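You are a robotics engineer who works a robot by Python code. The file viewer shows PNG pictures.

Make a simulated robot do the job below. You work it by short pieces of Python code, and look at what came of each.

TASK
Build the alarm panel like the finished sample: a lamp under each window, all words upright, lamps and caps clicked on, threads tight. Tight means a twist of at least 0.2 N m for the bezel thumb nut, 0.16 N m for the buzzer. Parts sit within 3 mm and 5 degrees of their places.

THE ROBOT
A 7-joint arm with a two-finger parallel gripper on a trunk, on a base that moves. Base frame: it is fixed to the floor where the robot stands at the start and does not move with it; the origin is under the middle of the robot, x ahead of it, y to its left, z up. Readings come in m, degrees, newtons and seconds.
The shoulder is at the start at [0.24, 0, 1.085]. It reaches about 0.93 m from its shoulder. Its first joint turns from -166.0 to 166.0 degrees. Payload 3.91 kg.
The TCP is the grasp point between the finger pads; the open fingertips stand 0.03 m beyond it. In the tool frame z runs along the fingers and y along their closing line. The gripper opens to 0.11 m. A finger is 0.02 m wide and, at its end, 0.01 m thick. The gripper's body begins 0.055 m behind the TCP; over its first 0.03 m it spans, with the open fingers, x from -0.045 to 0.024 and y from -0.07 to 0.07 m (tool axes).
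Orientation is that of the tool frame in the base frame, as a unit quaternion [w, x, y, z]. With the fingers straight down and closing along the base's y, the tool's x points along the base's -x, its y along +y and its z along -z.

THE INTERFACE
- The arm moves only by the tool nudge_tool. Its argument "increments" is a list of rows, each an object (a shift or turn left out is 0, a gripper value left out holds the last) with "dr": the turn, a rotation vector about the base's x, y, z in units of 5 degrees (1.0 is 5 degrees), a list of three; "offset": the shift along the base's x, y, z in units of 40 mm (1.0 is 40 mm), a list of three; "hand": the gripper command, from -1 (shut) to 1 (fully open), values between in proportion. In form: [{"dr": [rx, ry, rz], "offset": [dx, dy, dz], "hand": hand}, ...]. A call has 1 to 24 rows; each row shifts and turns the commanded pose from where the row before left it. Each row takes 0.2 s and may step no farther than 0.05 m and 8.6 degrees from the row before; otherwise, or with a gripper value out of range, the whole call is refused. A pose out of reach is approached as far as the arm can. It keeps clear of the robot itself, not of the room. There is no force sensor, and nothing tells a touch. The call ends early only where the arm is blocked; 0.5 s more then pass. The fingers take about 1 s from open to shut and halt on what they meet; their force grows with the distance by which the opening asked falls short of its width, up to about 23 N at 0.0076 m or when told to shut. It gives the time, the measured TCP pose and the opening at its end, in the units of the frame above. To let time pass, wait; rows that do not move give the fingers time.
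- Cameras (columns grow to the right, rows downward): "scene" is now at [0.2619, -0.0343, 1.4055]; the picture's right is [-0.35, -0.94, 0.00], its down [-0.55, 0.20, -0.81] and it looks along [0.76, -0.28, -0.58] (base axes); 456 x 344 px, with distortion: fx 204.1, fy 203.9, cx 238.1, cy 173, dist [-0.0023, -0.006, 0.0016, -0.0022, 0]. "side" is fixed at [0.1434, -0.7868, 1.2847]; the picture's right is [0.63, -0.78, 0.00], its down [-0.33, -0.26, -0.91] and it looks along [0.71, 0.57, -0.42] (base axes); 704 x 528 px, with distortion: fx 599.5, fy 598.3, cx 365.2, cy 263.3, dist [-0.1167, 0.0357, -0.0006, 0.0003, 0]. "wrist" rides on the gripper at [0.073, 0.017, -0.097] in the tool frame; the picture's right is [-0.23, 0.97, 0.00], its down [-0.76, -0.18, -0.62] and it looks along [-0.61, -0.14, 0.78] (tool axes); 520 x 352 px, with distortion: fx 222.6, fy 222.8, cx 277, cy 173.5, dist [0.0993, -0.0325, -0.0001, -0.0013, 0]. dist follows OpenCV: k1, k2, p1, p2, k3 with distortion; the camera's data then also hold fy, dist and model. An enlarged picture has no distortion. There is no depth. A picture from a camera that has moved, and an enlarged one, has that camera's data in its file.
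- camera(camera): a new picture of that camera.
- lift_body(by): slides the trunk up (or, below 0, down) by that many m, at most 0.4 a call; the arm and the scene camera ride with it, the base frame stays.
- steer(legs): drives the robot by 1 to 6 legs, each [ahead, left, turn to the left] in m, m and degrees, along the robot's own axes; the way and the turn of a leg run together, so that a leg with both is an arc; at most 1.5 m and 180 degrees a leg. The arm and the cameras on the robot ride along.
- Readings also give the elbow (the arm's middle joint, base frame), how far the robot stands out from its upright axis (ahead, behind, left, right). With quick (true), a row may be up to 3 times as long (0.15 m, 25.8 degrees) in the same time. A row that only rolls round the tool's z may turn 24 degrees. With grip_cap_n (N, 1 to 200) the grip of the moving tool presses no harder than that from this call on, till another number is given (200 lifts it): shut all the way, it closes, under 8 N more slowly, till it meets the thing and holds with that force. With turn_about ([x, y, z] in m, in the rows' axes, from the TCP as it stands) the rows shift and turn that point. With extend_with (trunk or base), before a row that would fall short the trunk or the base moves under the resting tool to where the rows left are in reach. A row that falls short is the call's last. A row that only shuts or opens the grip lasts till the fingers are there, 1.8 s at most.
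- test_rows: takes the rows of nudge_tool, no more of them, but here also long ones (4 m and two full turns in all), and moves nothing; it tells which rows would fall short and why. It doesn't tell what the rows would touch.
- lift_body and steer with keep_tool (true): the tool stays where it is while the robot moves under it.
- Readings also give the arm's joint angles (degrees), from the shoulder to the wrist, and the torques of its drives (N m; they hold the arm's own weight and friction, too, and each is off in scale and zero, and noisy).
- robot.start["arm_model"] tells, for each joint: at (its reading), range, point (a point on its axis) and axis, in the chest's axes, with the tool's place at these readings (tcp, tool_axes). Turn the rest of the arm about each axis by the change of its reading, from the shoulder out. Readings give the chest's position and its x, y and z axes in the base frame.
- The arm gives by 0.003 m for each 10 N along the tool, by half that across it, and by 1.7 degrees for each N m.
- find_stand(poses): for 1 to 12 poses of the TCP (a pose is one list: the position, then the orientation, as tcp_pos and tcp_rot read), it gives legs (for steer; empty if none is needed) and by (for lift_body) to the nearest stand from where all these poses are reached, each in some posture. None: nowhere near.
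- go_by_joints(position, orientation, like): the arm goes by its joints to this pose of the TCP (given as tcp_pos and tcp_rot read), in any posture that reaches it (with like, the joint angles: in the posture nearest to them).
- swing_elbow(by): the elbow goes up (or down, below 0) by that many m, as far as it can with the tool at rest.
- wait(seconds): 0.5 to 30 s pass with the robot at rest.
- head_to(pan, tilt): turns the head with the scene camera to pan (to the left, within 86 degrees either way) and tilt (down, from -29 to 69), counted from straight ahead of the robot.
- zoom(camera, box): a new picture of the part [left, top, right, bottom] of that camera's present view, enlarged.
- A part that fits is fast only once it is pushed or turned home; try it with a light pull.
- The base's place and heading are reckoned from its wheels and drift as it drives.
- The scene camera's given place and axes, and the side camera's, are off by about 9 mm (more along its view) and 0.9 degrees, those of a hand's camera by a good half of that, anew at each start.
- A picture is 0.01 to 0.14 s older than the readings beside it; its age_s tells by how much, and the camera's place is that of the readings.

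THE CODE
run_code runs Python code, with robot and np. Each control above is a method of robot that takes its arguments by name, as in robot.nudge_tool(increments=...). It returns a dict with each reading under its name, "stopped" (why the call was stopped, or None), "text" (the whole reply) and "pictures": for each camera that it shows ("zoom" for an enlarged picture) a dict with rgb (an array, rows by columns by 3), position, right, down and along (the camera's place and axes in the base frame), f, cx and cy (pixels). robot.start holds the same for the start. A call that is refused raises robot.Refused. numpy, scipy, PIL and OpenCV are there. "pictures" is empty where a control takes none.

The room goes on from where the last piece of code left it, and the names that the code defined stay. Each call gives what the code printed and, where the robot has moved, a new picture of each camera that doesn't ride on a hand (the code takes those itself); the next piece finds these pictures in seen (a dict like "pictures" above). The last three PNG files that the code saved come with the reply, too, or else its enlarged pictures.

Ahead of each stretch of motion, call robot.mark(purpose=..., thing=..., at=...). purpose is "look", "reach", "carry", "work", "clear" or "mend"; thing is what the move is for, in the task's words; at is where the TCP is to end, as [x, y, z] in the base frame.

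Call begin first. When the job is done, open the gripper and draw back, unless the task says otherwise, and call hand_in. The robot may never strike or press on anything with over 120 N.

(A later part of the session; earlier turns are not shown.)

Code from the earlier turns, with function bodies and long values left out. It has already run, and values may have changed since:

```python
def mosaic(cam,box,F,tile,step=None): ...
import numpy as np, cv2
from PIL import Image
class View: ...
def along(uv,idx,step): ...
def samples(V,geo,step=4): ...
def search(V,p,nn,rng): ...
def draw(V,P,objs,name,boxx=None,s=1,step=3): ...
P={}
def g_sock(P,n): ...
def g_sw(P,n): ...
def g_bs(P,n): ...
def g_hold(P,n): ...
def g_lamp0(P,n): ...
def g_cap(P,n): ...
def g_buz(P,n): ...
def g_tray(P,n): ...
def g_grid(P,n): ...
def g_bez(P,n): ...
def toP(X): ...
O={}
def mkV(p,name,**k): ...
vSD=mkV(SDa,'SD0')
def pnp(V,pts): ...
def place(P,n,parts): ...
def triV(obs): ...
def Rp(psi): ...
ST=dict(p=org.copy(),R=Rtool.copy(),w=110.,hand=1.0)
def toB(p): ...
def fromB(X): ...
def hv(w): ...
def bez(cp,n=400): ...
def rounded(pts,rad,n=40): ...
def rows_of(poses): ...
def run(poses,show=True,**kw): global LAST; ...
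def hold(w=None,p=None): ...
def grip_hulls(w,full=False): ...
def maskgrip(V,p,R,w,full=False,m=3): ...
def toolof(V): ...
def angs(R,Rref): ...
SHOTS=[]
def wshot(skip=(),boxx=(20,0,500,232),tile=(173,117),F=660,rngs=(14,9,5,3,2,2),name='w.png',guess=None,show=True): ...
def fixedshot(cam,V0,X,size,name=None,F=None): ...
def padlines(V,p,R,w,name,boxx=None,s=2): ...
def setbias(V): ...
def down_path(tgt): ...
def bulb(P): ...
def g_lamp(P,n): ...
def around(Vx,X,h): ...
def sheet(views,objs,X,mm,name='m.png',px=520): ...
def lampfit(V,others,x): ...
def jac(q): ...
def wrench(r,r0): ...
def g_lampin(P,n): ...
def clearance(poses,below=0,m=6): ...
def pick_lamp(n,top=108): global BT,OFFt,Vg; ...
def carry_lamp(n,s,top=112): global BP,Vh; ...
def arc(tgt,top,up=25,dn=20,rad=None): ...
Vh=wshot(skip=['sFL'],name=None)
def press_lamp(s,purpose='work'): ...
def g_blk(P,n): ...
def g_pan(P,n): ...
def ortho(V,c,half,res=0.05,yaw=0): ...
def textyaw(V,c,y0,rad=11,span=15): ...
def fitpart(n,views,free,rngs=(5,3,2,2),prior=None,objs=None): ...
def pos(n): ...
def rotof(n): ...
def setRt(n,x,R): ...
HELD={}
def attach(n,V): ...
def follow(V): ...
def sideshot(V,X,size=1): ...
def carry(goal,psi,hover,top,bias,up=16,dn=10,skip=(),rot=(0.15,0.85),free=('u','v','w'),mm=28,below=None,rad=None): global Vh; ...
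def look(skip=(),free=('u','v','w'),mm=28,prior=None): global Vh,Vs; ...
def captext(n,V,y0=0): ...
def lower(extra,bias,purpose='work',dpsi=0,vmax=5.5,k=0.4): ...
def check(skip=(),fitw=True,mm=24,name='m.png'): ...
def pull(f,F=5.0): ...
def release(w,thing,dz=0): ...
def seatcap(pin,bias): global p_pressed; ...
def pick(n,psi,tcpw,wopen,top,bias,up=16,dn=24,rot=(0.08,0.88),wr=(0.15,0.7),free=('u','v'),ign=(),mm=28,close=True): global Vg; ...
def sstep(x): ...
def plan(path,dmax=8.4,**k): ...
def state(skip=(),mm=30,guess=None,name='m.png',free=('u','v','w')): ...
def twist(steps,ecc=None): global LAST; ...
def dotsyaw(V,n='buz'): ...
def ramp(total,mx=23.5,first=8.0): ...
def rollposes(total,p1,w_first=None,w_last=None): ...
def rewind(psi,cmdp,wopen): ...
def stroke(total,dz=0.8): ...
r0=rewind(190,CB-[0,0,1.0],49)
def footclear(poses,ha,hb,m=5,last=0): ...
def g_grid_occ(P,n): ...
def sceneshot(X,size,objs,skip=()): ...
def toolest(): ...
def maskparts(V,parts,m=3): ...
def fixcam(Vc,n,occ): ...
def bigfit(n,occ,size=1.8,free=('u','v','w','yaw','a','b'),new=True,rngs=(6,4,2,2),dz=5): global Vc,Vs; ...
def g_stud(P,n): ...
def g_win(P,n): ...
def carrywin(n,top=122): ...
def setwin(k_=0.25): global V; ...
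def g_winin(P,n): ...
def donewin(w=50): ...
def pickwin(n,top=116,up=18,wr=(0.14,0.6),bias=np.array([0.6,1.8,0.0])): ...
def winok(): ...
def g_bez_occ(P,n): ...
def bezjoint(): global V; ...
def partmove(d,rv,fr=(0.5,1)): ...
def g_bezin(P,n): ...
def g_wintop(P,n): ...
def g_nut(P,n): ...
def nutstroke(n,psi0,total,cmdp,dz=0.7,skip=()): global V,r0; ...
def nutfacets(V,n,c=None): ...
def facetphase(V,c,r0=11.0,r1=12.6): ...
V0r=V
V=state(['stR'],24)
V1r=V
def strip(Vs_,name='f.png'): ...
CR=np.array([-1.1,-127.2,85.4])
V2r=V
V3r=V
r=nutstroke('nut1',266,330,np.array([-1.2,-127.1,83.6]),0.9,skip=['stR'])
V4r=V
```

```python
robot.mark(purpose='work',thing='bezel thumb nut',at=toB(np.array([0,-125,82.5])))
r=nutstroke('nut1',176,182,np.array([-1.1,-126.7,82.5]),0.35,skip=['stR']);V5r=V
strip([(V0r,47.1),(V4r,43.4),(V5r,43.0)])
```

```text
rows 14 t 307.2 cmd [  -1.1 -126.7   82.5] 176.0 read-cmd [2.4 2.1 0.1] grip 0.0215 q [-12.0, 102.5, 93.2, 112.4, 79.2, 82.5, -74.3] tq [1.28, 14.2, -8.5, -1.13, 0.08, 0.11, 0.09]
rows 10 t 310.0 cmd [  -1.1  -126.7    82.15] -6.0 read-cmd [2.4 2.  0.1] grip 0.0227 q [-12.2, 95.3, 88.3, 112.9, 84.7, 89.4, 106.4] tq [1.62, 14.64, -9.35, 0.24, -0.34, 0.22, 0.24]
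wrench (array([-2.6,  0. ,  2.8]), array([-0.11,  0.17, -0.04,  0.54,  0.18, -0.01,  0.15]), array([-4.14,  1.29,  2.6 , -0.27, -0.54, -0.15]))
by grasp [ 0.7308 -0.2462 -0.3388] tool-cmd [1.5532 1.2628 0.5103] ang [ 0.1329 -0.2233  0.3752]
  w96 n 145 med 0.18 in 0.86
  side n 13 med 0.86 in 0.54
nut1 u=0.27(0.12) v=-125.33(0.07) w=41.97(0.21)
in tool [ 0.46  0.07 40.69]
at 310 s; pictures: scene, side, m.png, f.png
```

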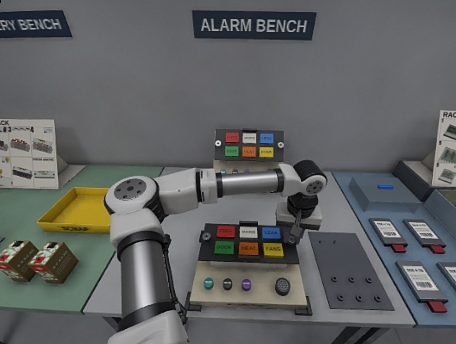

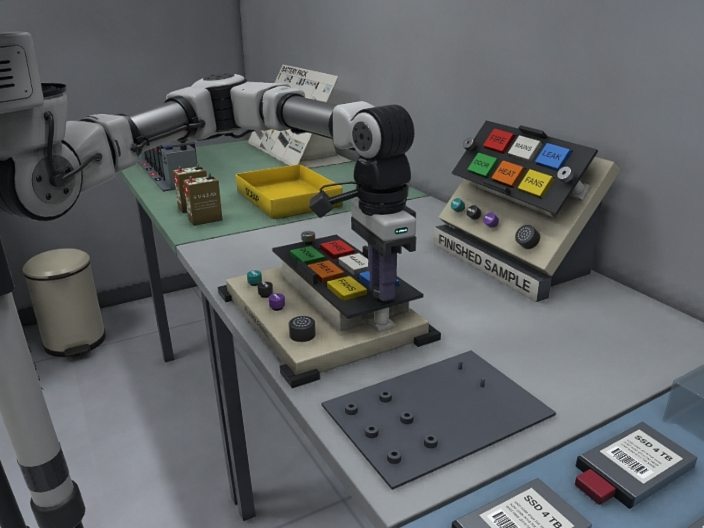

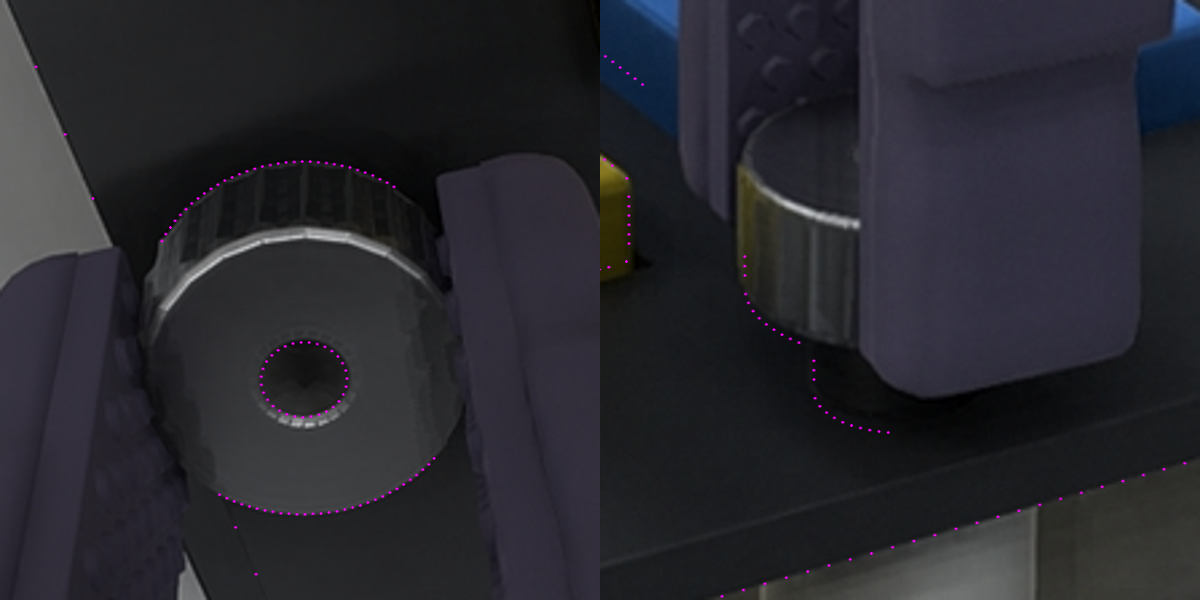

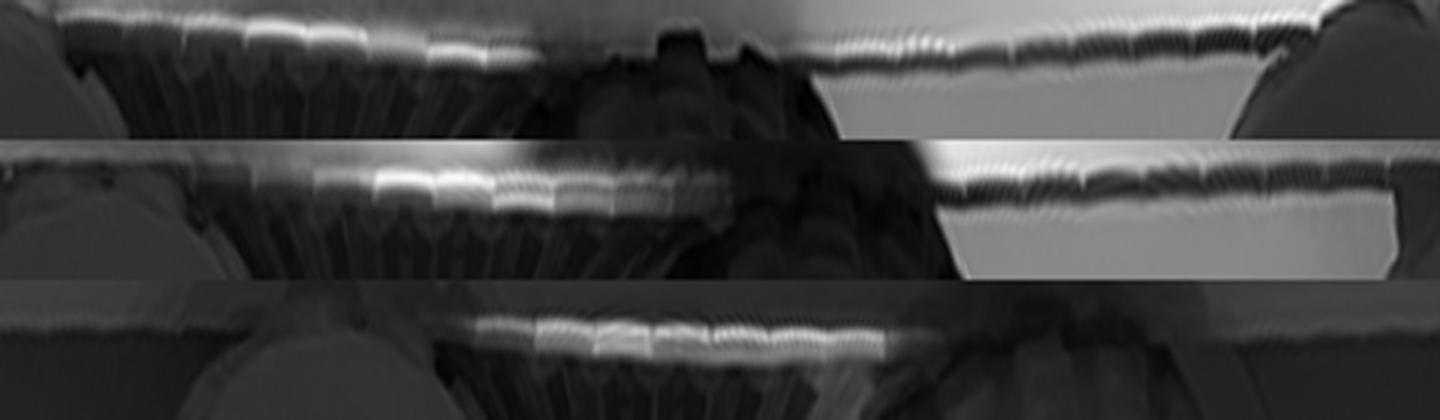

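```python
robot.mark(purpose='work',thing='bezel thumb nut',at=toB(ST['p']))
r=twist([(-8,0),(-14,0),(-15,0)],ecc=[0,0,0])
print(wrench(r,r0))
V=state(['stR'],24);V6r=V
strip([(V4r,43.4),(V5r,43.0),(V6r,43.0)])
```

```text
t 311.6 psi -43.00000000000003 read-cmd [1.  1.1 1. ] yawerr [-0.06 -0.15  0.43] grip 0.0216 q [-12.4, 93.6, 87.0, 113.0, 85.5, 91.0, 143.2] tq [1.82, 13.76, -7.23, -0.13, 0.29, -0.08, 0.12]
(array([-0.1, -0.9, -3.6]), array([0.12, 0.57, 0.09, 0.78, 0.28, 0.02, 0.03]), array([-2.46, -0.21, -3.89, -0.08, -0.83, -0.03]))
by grasp [-0.8049  0.1785 -0.048 ] tool-cmd [0.5661 1.7581 1.492 ] ang [-0.1337  0.0021  0.3621]
  w97 n 128 med 0.59 in 0.71
  side n 22 med 0.29 in 0.82
nut1 u=-0.02(0.07) v=-124.96(0.08) w=42.78(0.12)
at 312 s; pictures: scene, side, m.png, f.png
```

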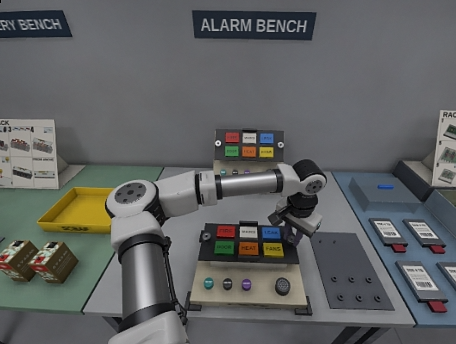

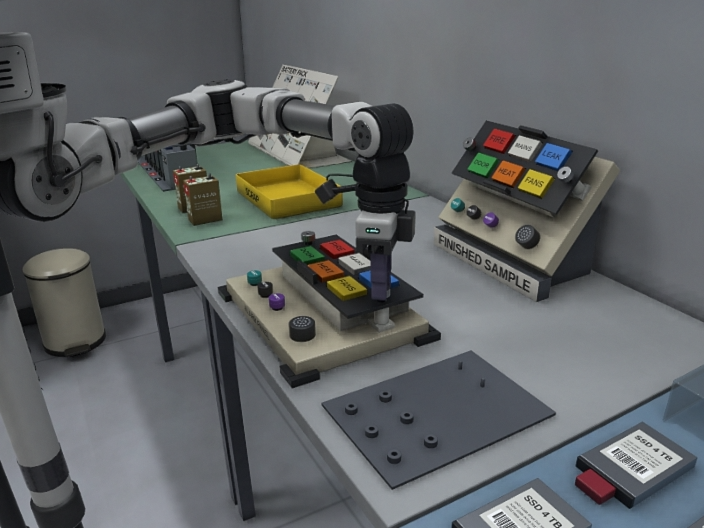

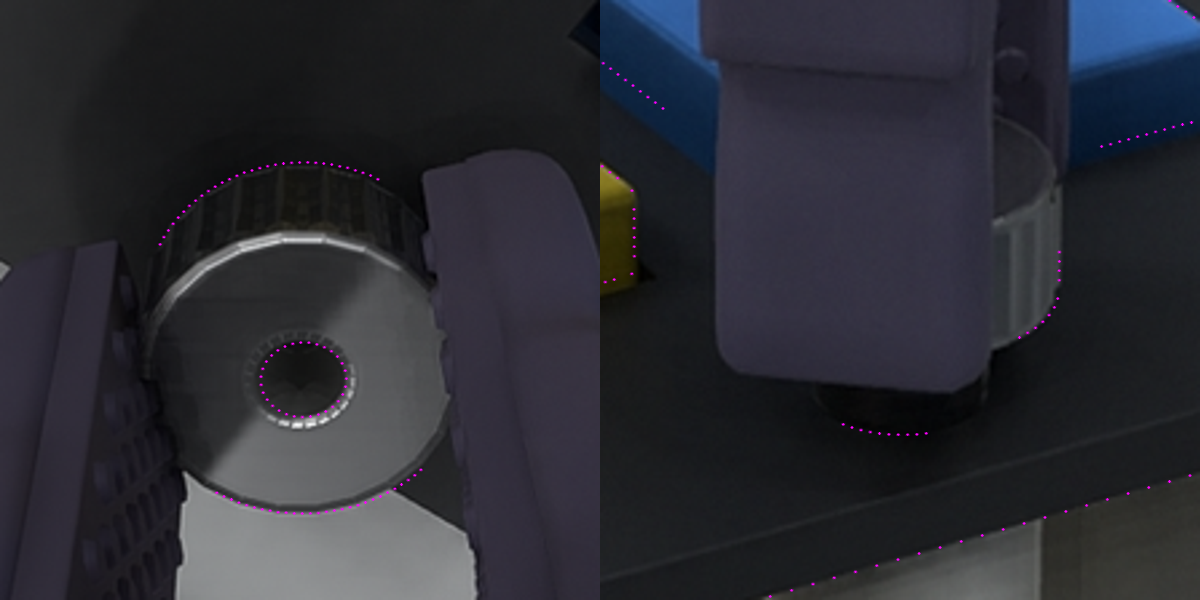

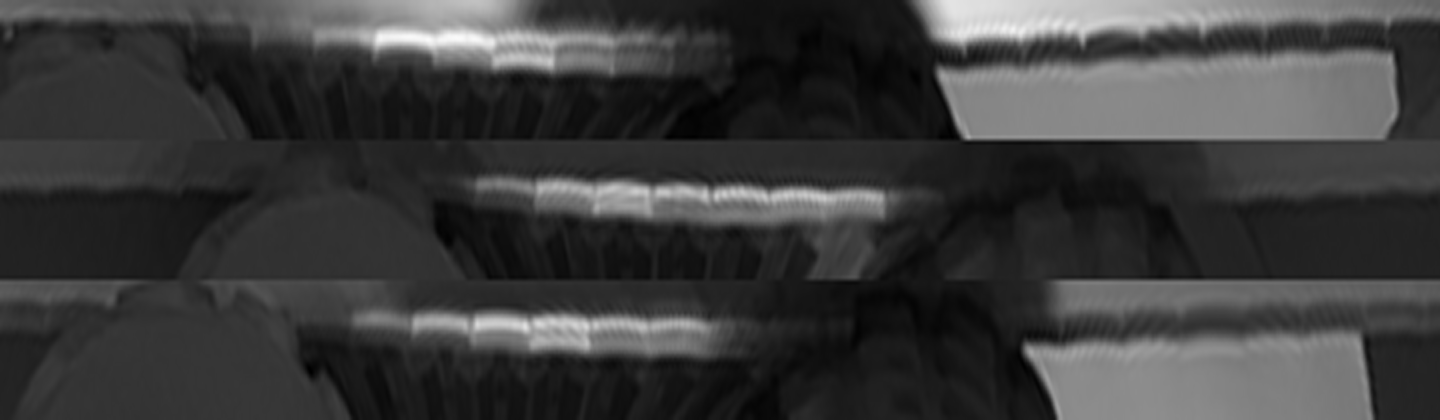

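```python
def topface(V_,c,half=14,res=0.06):
    g=np.arange(-half,half,res);U,Vv=np.meshgrid(-g,-g,indexing='ij')
    X=np.array(c)+np.stack([U,Vv,0*U],-1);uv=V_.proj(X.reshape(-1,3)).reshape(len(g),len(g),2).astype(np.float32)
    return cv2.remap(V_.rgb,uv[...,0],uv[...,1],cv2.INTER_CUBIC).astype(np.float32).mean(2)
ims=[];ims2=[]
for v_,c in ((V4r,[0,-125,63.4]),(V5r,[0,-125,63]),(V6r,[0,-125,63])):
    a=topface(v_,c);ims.append(a)
    l=np.log(a+5);h=cv2.GaussianBlur(l,(0,0),2.5)-cv2.GaussianBlur(l,(0,0),16);ims2.append(128+h*3000)
Image.fromarray(np.clip(np.concatenate([np.concatenate(ims,1),np.concatenate(ims2,1)],0),0,255).astype(np.uint8)).save('t.png')
im=np.concatenate([facetphase(Vh,[0.2,-124.4,79.8],10.5,14).T,facetphase(V0r,[0,-125,66.9],10.5,14).T],0);im=cv2.resize(im,None,fx=2,fy=4,interpolation=cv2.INTER_CUBIC)
Image.fromarray(np.clip(im,0,255).astype(np.uint8)).save('f.png')
```

```text
at 312 s; pictures: t.png, f.png
```

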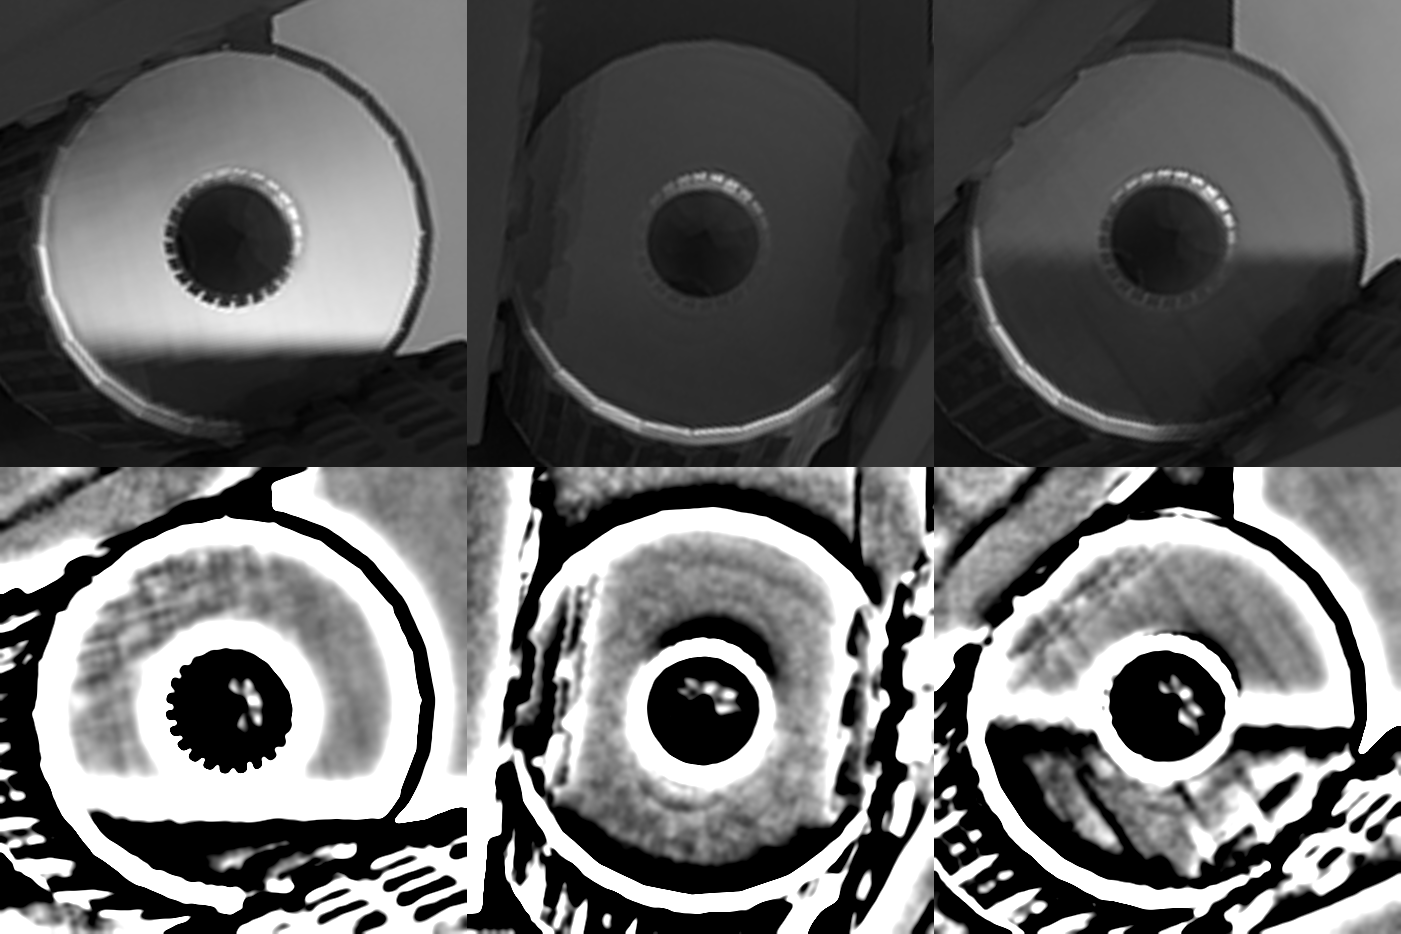

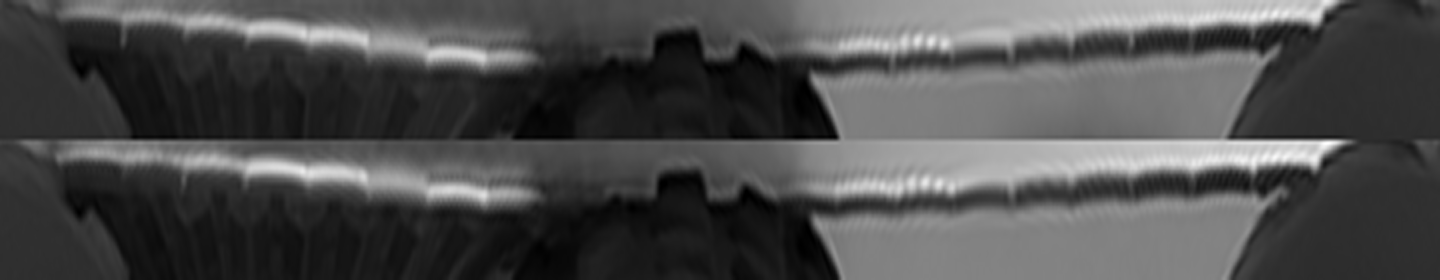

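```python
import scipy.ndimage as ndi
def brush(V_,c,res=0.06):
    a=topface(V_,c,14,res);n=a.shape[0];g=(np.arange(n)-n/2+0.5)*res;Y,X=np.meshgrid(g,g,indexing='ij');R_=np.hypot(X,Y)
    l=np.log(a+5);m=((R_>5.2)&(R_<10.6)).astype(np.float32)
    gs=cv2.GaussianBlur(l,(0,0),5);gm=np.hypot(*np.gradient(gs));m*=(ndi.maximum_filter(gm,9)<0.004)
    def nb(x,s): return cv2.GaussianBlur(x*m,(0,0),s)/np.maximum(cv2.GaussianBlur(m,(0,0),s),1e-3)
    h=(nb(l,1.5)-nb(l,6))*cv2.erode(m,np.ones((7,7)));h=np.clip(h,-0.012,0.012)
    ii=np.nonzero(cv2.erode(m,np.ones((7,7))));u=-Y[ii];v=-X[ii];hv_=h[ii];sc=[]
    for th in np.radians(np.arange(180)):
        t=np.round((-np.sin(th)*u+np.cos(th)*v+14)/0.08).astype(int);s=np.bincount(t,hv_,400);k=np.bincount(t,None,400)
        sc.append((s**2/np.maximum(k,20)).sum())
    sc=np.array(sc);sc/=np.median(sc);pk=[i for i in np.argsort(-sc) if sc[i]>=max(sc[(i+np.arange(-4,5))%180])][:3]
    return [(int(i),round(float(sc[i]),1)) for i in pk],h
hs=[]
for i,w in ((81,47.1),(82,46.2),(83,45.3),(84,44.3),(85,43.4),(87,43),(88,43)):
    p_,h=brush(SHOTS[i],[0,125,w+20]);print('L',i,round(SHOTS[i].read['joint angles'][-1]),p_);hs.append(h)
for i,w in ((91,47.1),(92,46.2),(93,45.3),(94,44.3),(95,43.4),(96,43),(97,43)):
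    p_,h=brush(SHOTS[i],[0,-125,w+20]);print('R',i,round(SHOTS[i].read['joint angles'][-1]),p_);hs.append(h)
im=np.concatenate([np.concatenate(hs[3:7],1),np.concatenate(hs[10:],1)],0)
Image.fromarray(np.clip(128+im*14000,0,255).astype(np.uint8)).save('t.png')
```

```text
L 81 -159 [(7, 4.0), (119, 1.6), (92, 1.6)]
L 82 164 [(44, 4.3), (70, 1.6), (177, 1.4)]
L 83 164 [(44, 3.9), (30, 2.1), (91, 1.3)]
L 84 164 [(43, 4.9), (57, 3.0), (64, 2.0)]
L 85 165 [(44, 4.4), (70, 1.6), (25, 1.6)]
L 87 -17 [(53, 2.2), (47, 2.1), (41, 2.1)]
L 88 20 [(7, 4.2), (168, 1.8), (158, 1.7)]
R 91 -158 [(162, 4.5), (157, 4.2), (55, 1.2)]
R 92 165 [(109, 2.0), (10, 1.9), (119, 1.5)]
R 93 165 [(11, 2.7), (106, 1.6), (122, 1.5)]
R 94 164 [(11, 3.2), (20, 2.7), (112, 1.7)]
R 95 165 [(10, 2.0), (106, 1.6), (87, 1.6)]
R 96 106 [(71, 3.4), (91, 1.5), (47, 1.5)]
R 97 143 [(31, 3.5), (134, 2.0), (52, 1.5)]
at 312 s; pictures: t.png
```

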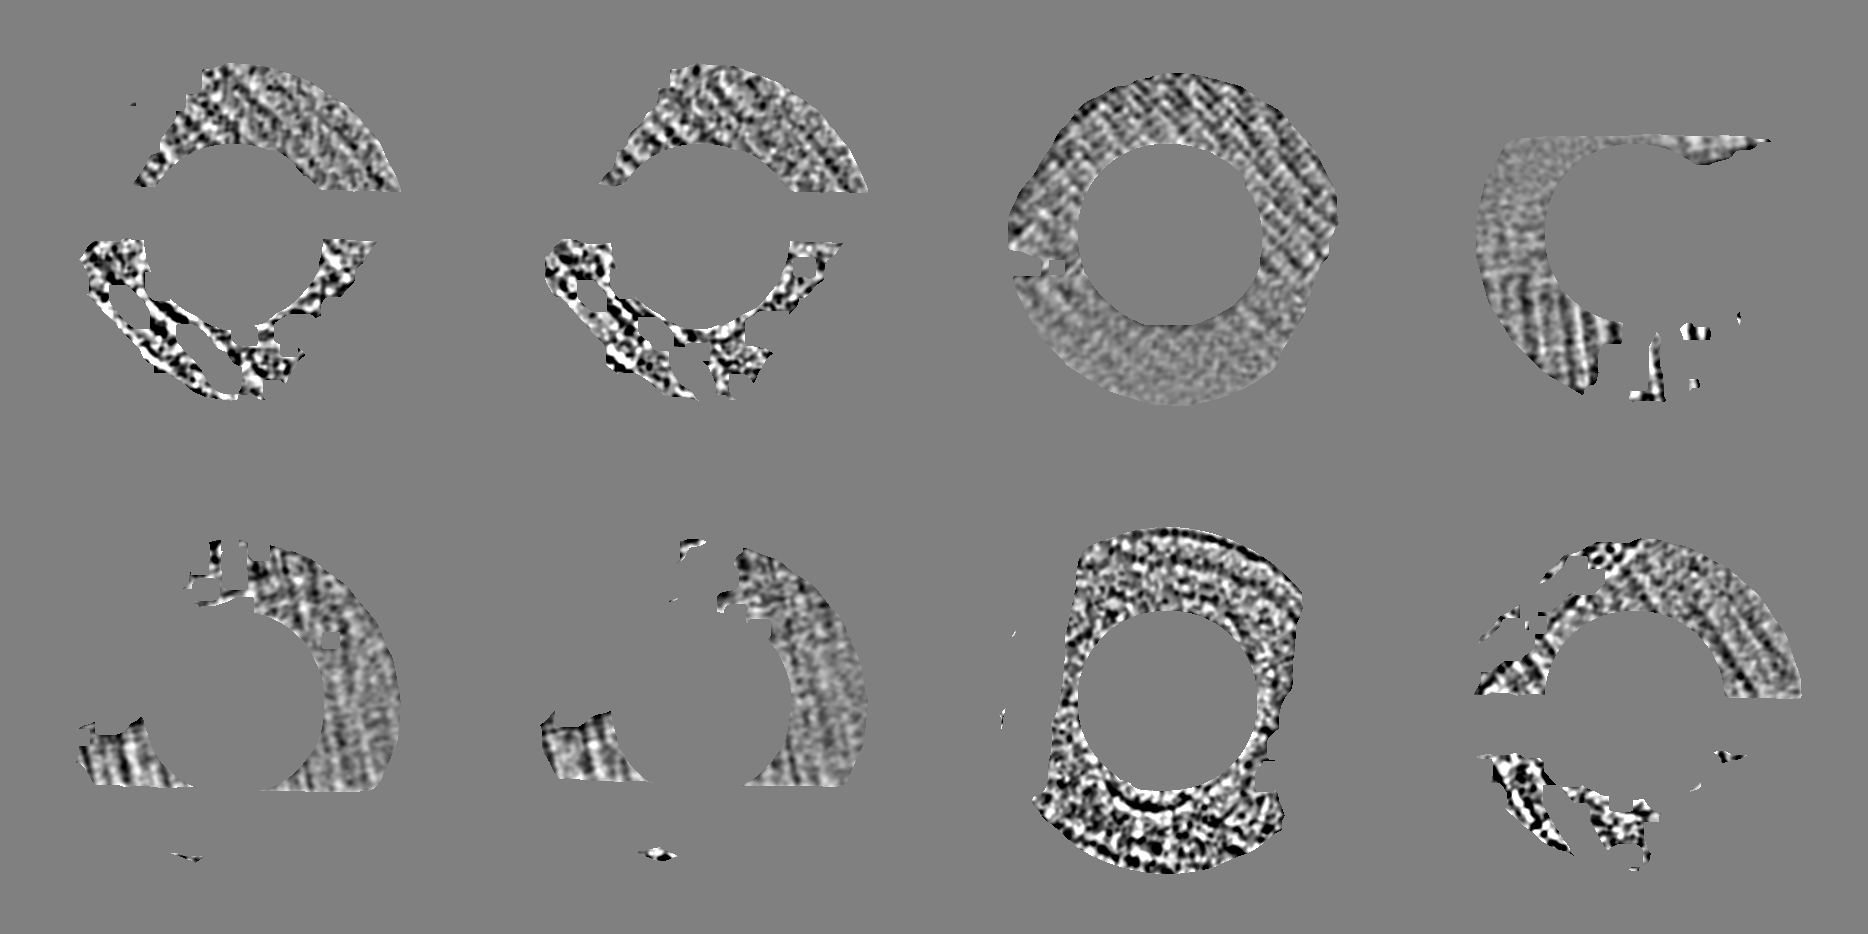

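```python
robot.mark(purpose='work',thing='bezel thumb nut',at=toB(ST['p']))
r=twist([(-11,0)],ecc=[0,0,0])
print(wrench(r,r0))
V=state(['stR'],24);V7r=V
strip([(V5r,43.0),(V6r,43.0),(V7r,43.0)])
```

```text
t 312.2 psi -54.00000000000003 read-cmd [1.5 0.8 0.7] yawerr [-0.05 -0.06  0.55] grip 0.0228 q [-12.2, 93.5, 86.9, 112.9, 85.7, 91.2, 154.0] tq [2.45, 13.13, -8.17, 0.44, -0.08, -0.3, 0.33]
(array([-1.6, -2.2, -2. ]), array([-0.03, -0.08, -0.15,  0.8 ,  0.3 ,  0.03,  0.24]), array([-3.56, -0.69, -2.33, -0.29, -0.76, -0.24]))
by grasp [-0.3642 -0.184  -0.3819] tool-cmd [0.9666 1.3106 1.158 ] ang [-0.0793  0.0086  0.6552]
  w98 n 129 med 0.70 in 0.68
  side n 18 med 0.51 in 0.78
nut1 u=-0.03(0.08) v=-125.00(0.08) w=42.74(0.11)
at 312 s; pictures: scene, side, m.png, f.png
```

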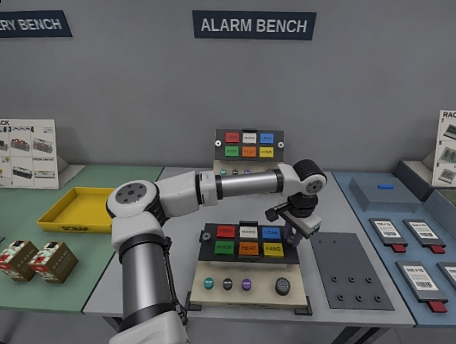

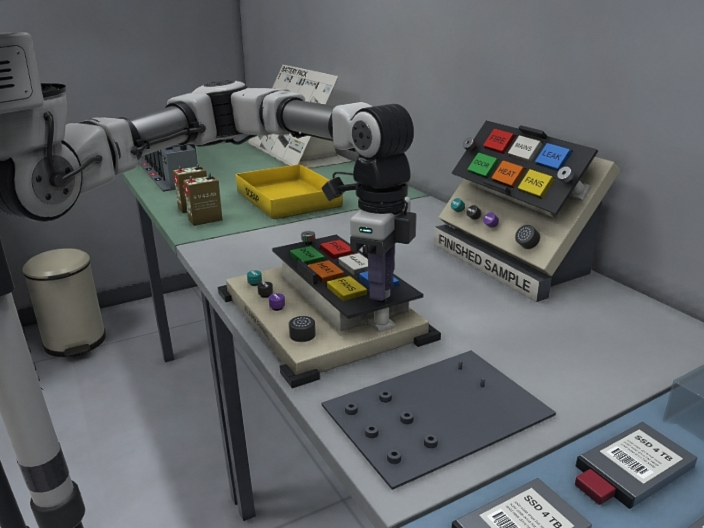

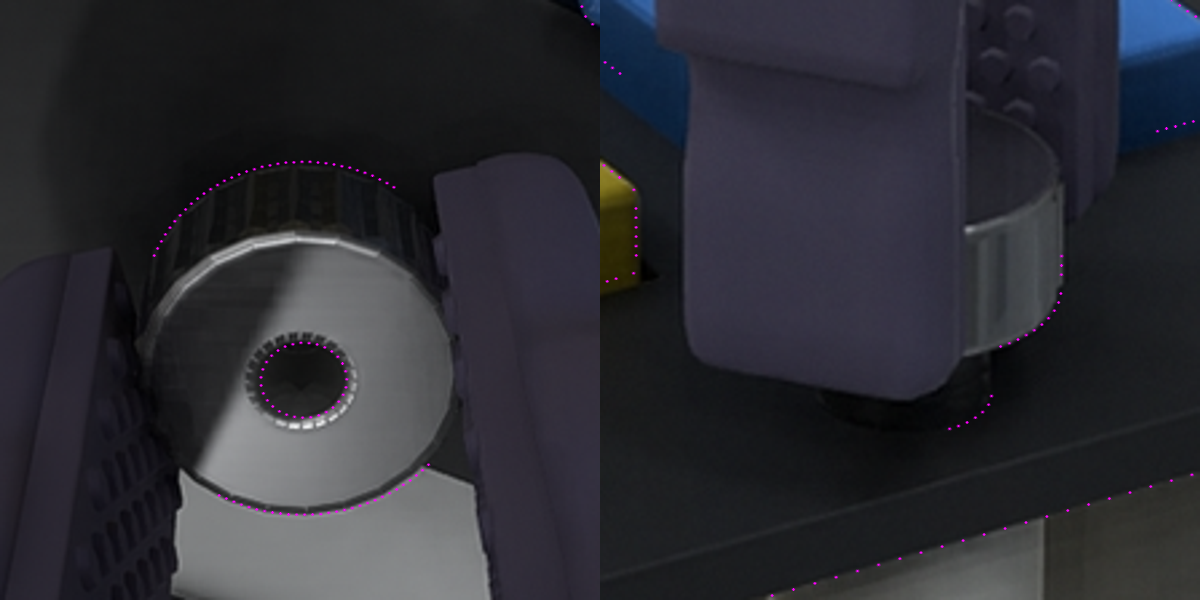

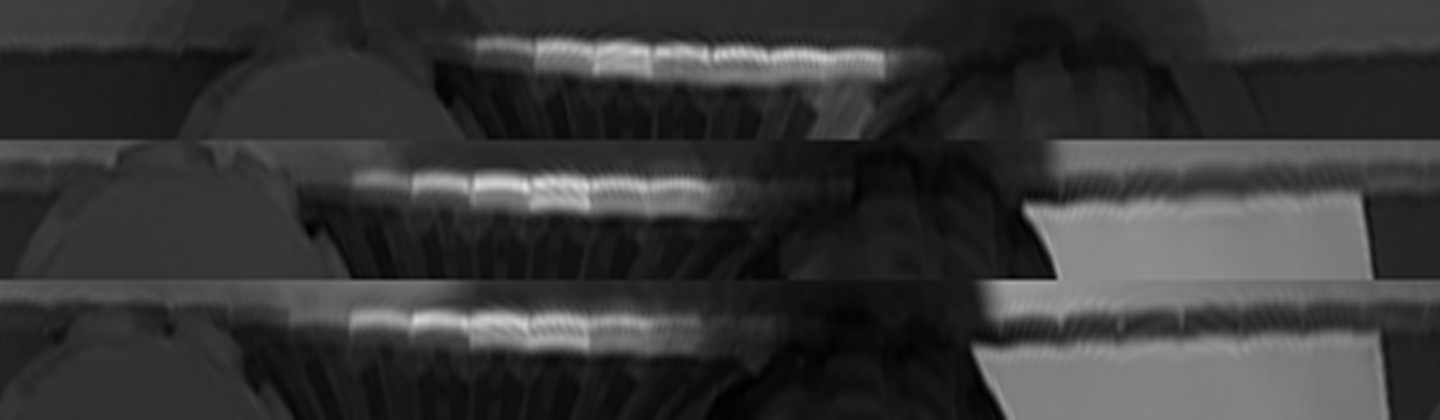

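```python
setRt('nut1',np.array([0,-125,43.]),np.eye(3))
p=ST['p'].copy();tgt=np.array([-75,-140,250.])
ST0=dict(ST);ST['w']=36
ps=plan(rounded([p,[p[0],p[1],175],tgt],[(55,55)]),psi=ST['psi'],w=110,v0=8,v1=4,wr=(0.3,0.95))
for p_ in ps: print(np.round(p_[0],1),round(p_[3],1),p_[2])
t=robot.test_rows(increments=rows_of(ps))['text'];print(t[:200]);ST.update(ST0)
assert t.startswith('every row') and all(p_[2]<40 for p_ in ps if p_[0][2]<110)
robot.mark(purpose='clear',thing='bezel thumb nut',at=toB(tgt))
r=run([hold(w=36)]+ps)
```

```text
[  -1.1 -126.7   95.3] -54.0 36.0
[  -1.1 -126.7  120.1] -54.0 36.0
[  -5.6 -127.5  156. ] -54.0 39.834867859301866
[ -21.5 -130.4  191.6] -54.0 67.5476121132111
[ -41.8 -134.   216.3] -54.0 91.26545447343199
[ -58.5 -137.   233.3] -54.0 107.14624757263319
[ -69.6 -139.   244.5] -54.0 110.0
[ -75. -140.  250.] -54.0 110.0
every row is in reach
rows 9 t 314.9 cmd [ -75. -140.  250.] -54.0 read-cmd [0.5 1.3 0.7] grip 0.1101 q [-11.4, 106.3, 67.7, 115.5, 65.2, 101.7, 145.2] tq [0.98, 12.38, -7.77, -2.31, 0.02, 0.06, 0.05]
at 315 s; pictures: scene, side
```

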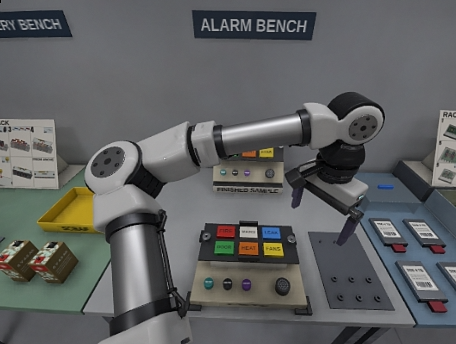

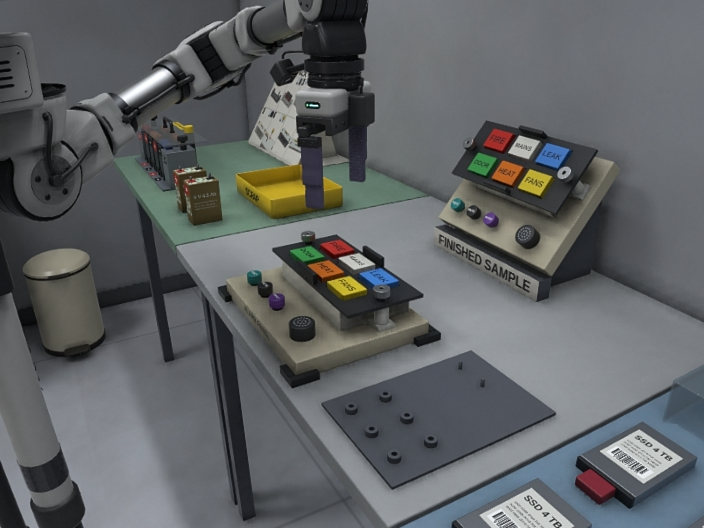

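```python
A=mosaic('scene',[180,212,320,320],1500,(76,57))
B=mosaic('side',[215,215,450,390],3200,(116,87))
C=mosaic('side',[425,110,630,305],2600,(116,87))
for m_,nm in ((A,'a.png'),(B,'b.png'),(C,'c.png')):
    Image.fromarray(m_['rgb'] if isinstance(m_,dict) else m_.rgb).save(nm)
```

```text
at 315 s; pictures: a.png, b.png, c.png
```

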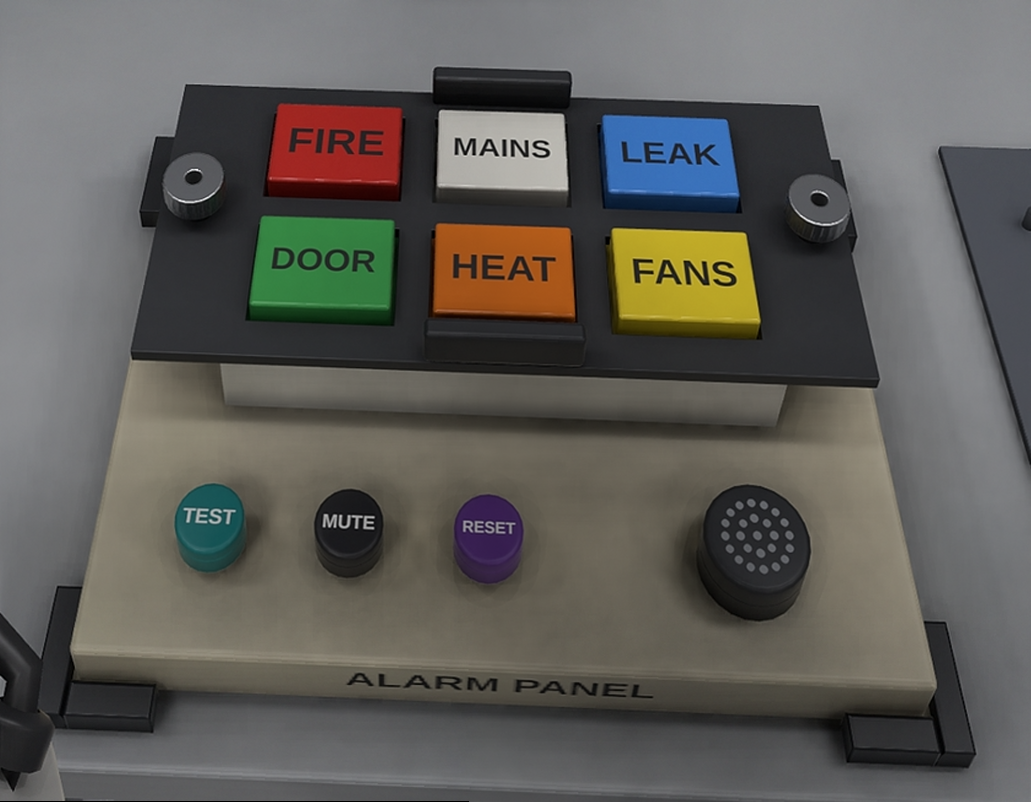

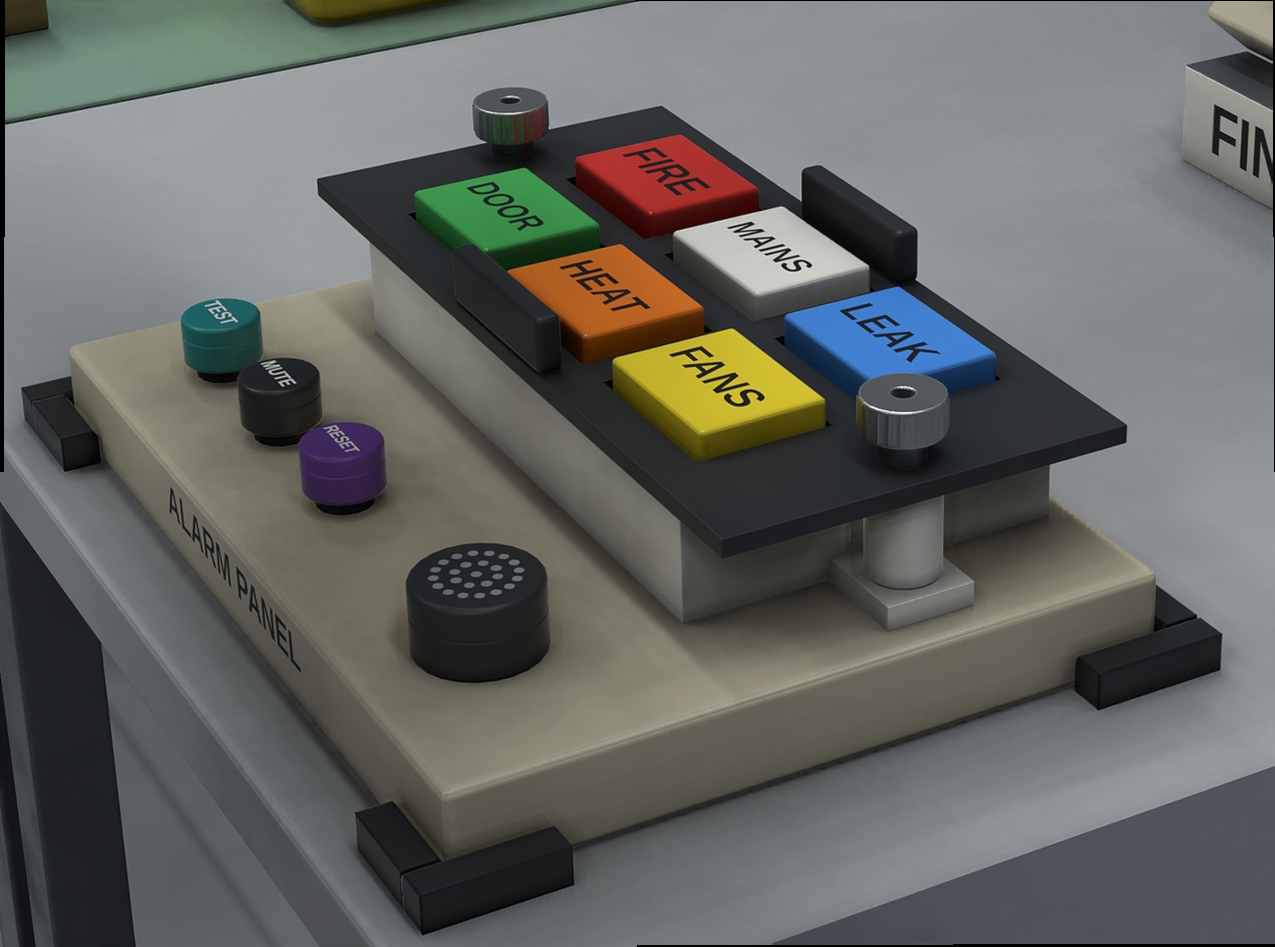

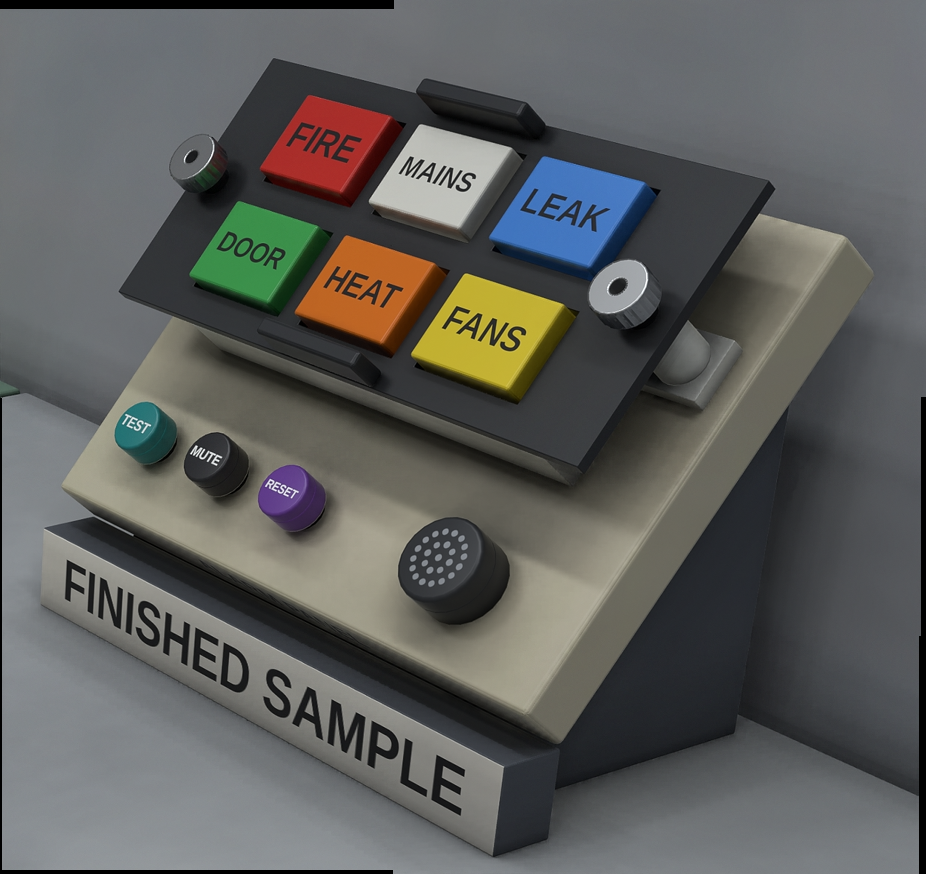

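```python
Vf=View(B,vSD.R,vSD.C,'side')
for n_ in ['test','mute','reset','buz','grid','fire','mains','leak','door','heat','fans','bez','nut1','nut2']:
    print(n_,np.round(pos(n_),1),round(P.get(n_+'.yaw',0),1))
draw(Vf,P,O,'fin.png')
```

```text
test [-112.   105.     4.8] 0.0
mute [-112.    55.     4.8] 0.0
reset [-112.     5.     4.8] 0.0
buz [-112.  -90.    0.] 0.0
grid [0.1 0.  0.1] -0.0
fire [28.9 69.9 28.1] 0.1
mains [28.6  0.1 28.2] 0.2
leak [ 28.7 -69.8  28.1] 0.1
door [-27.6  70.3  28.1] 0.1
heat [-27.8   0.3  28.2] 0.4
fans [-27.6 -70.   28.1] 0.2
bez [ 0.   0.4 37.2] -0.0
nut1 [   0. -125.   43.] 0.0
nut2 [  0. 125.  43.] 0.0
at 315 s; pictures: fin.png
```

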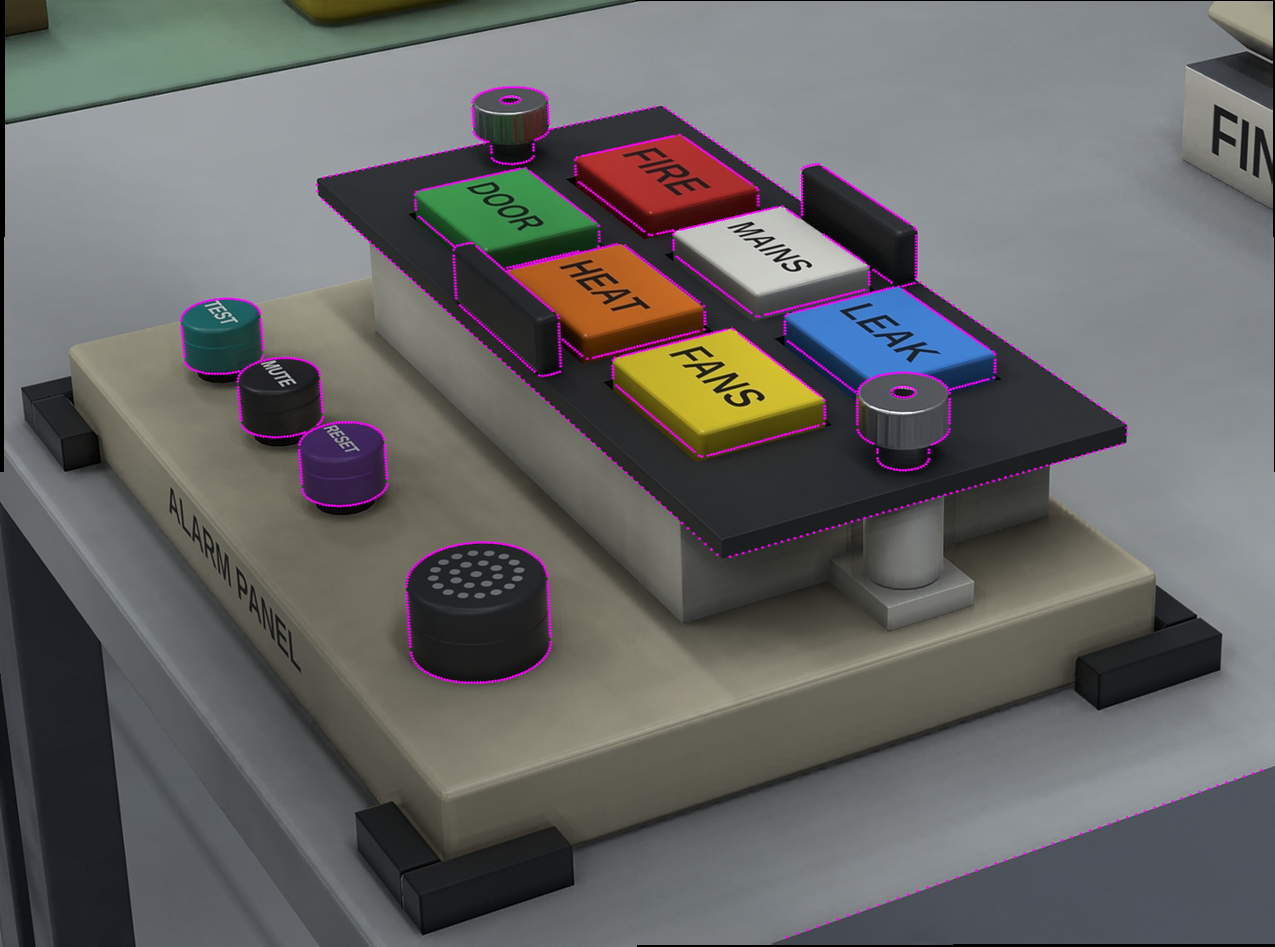

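Request:
hand_in()

```text
Handed in.
```

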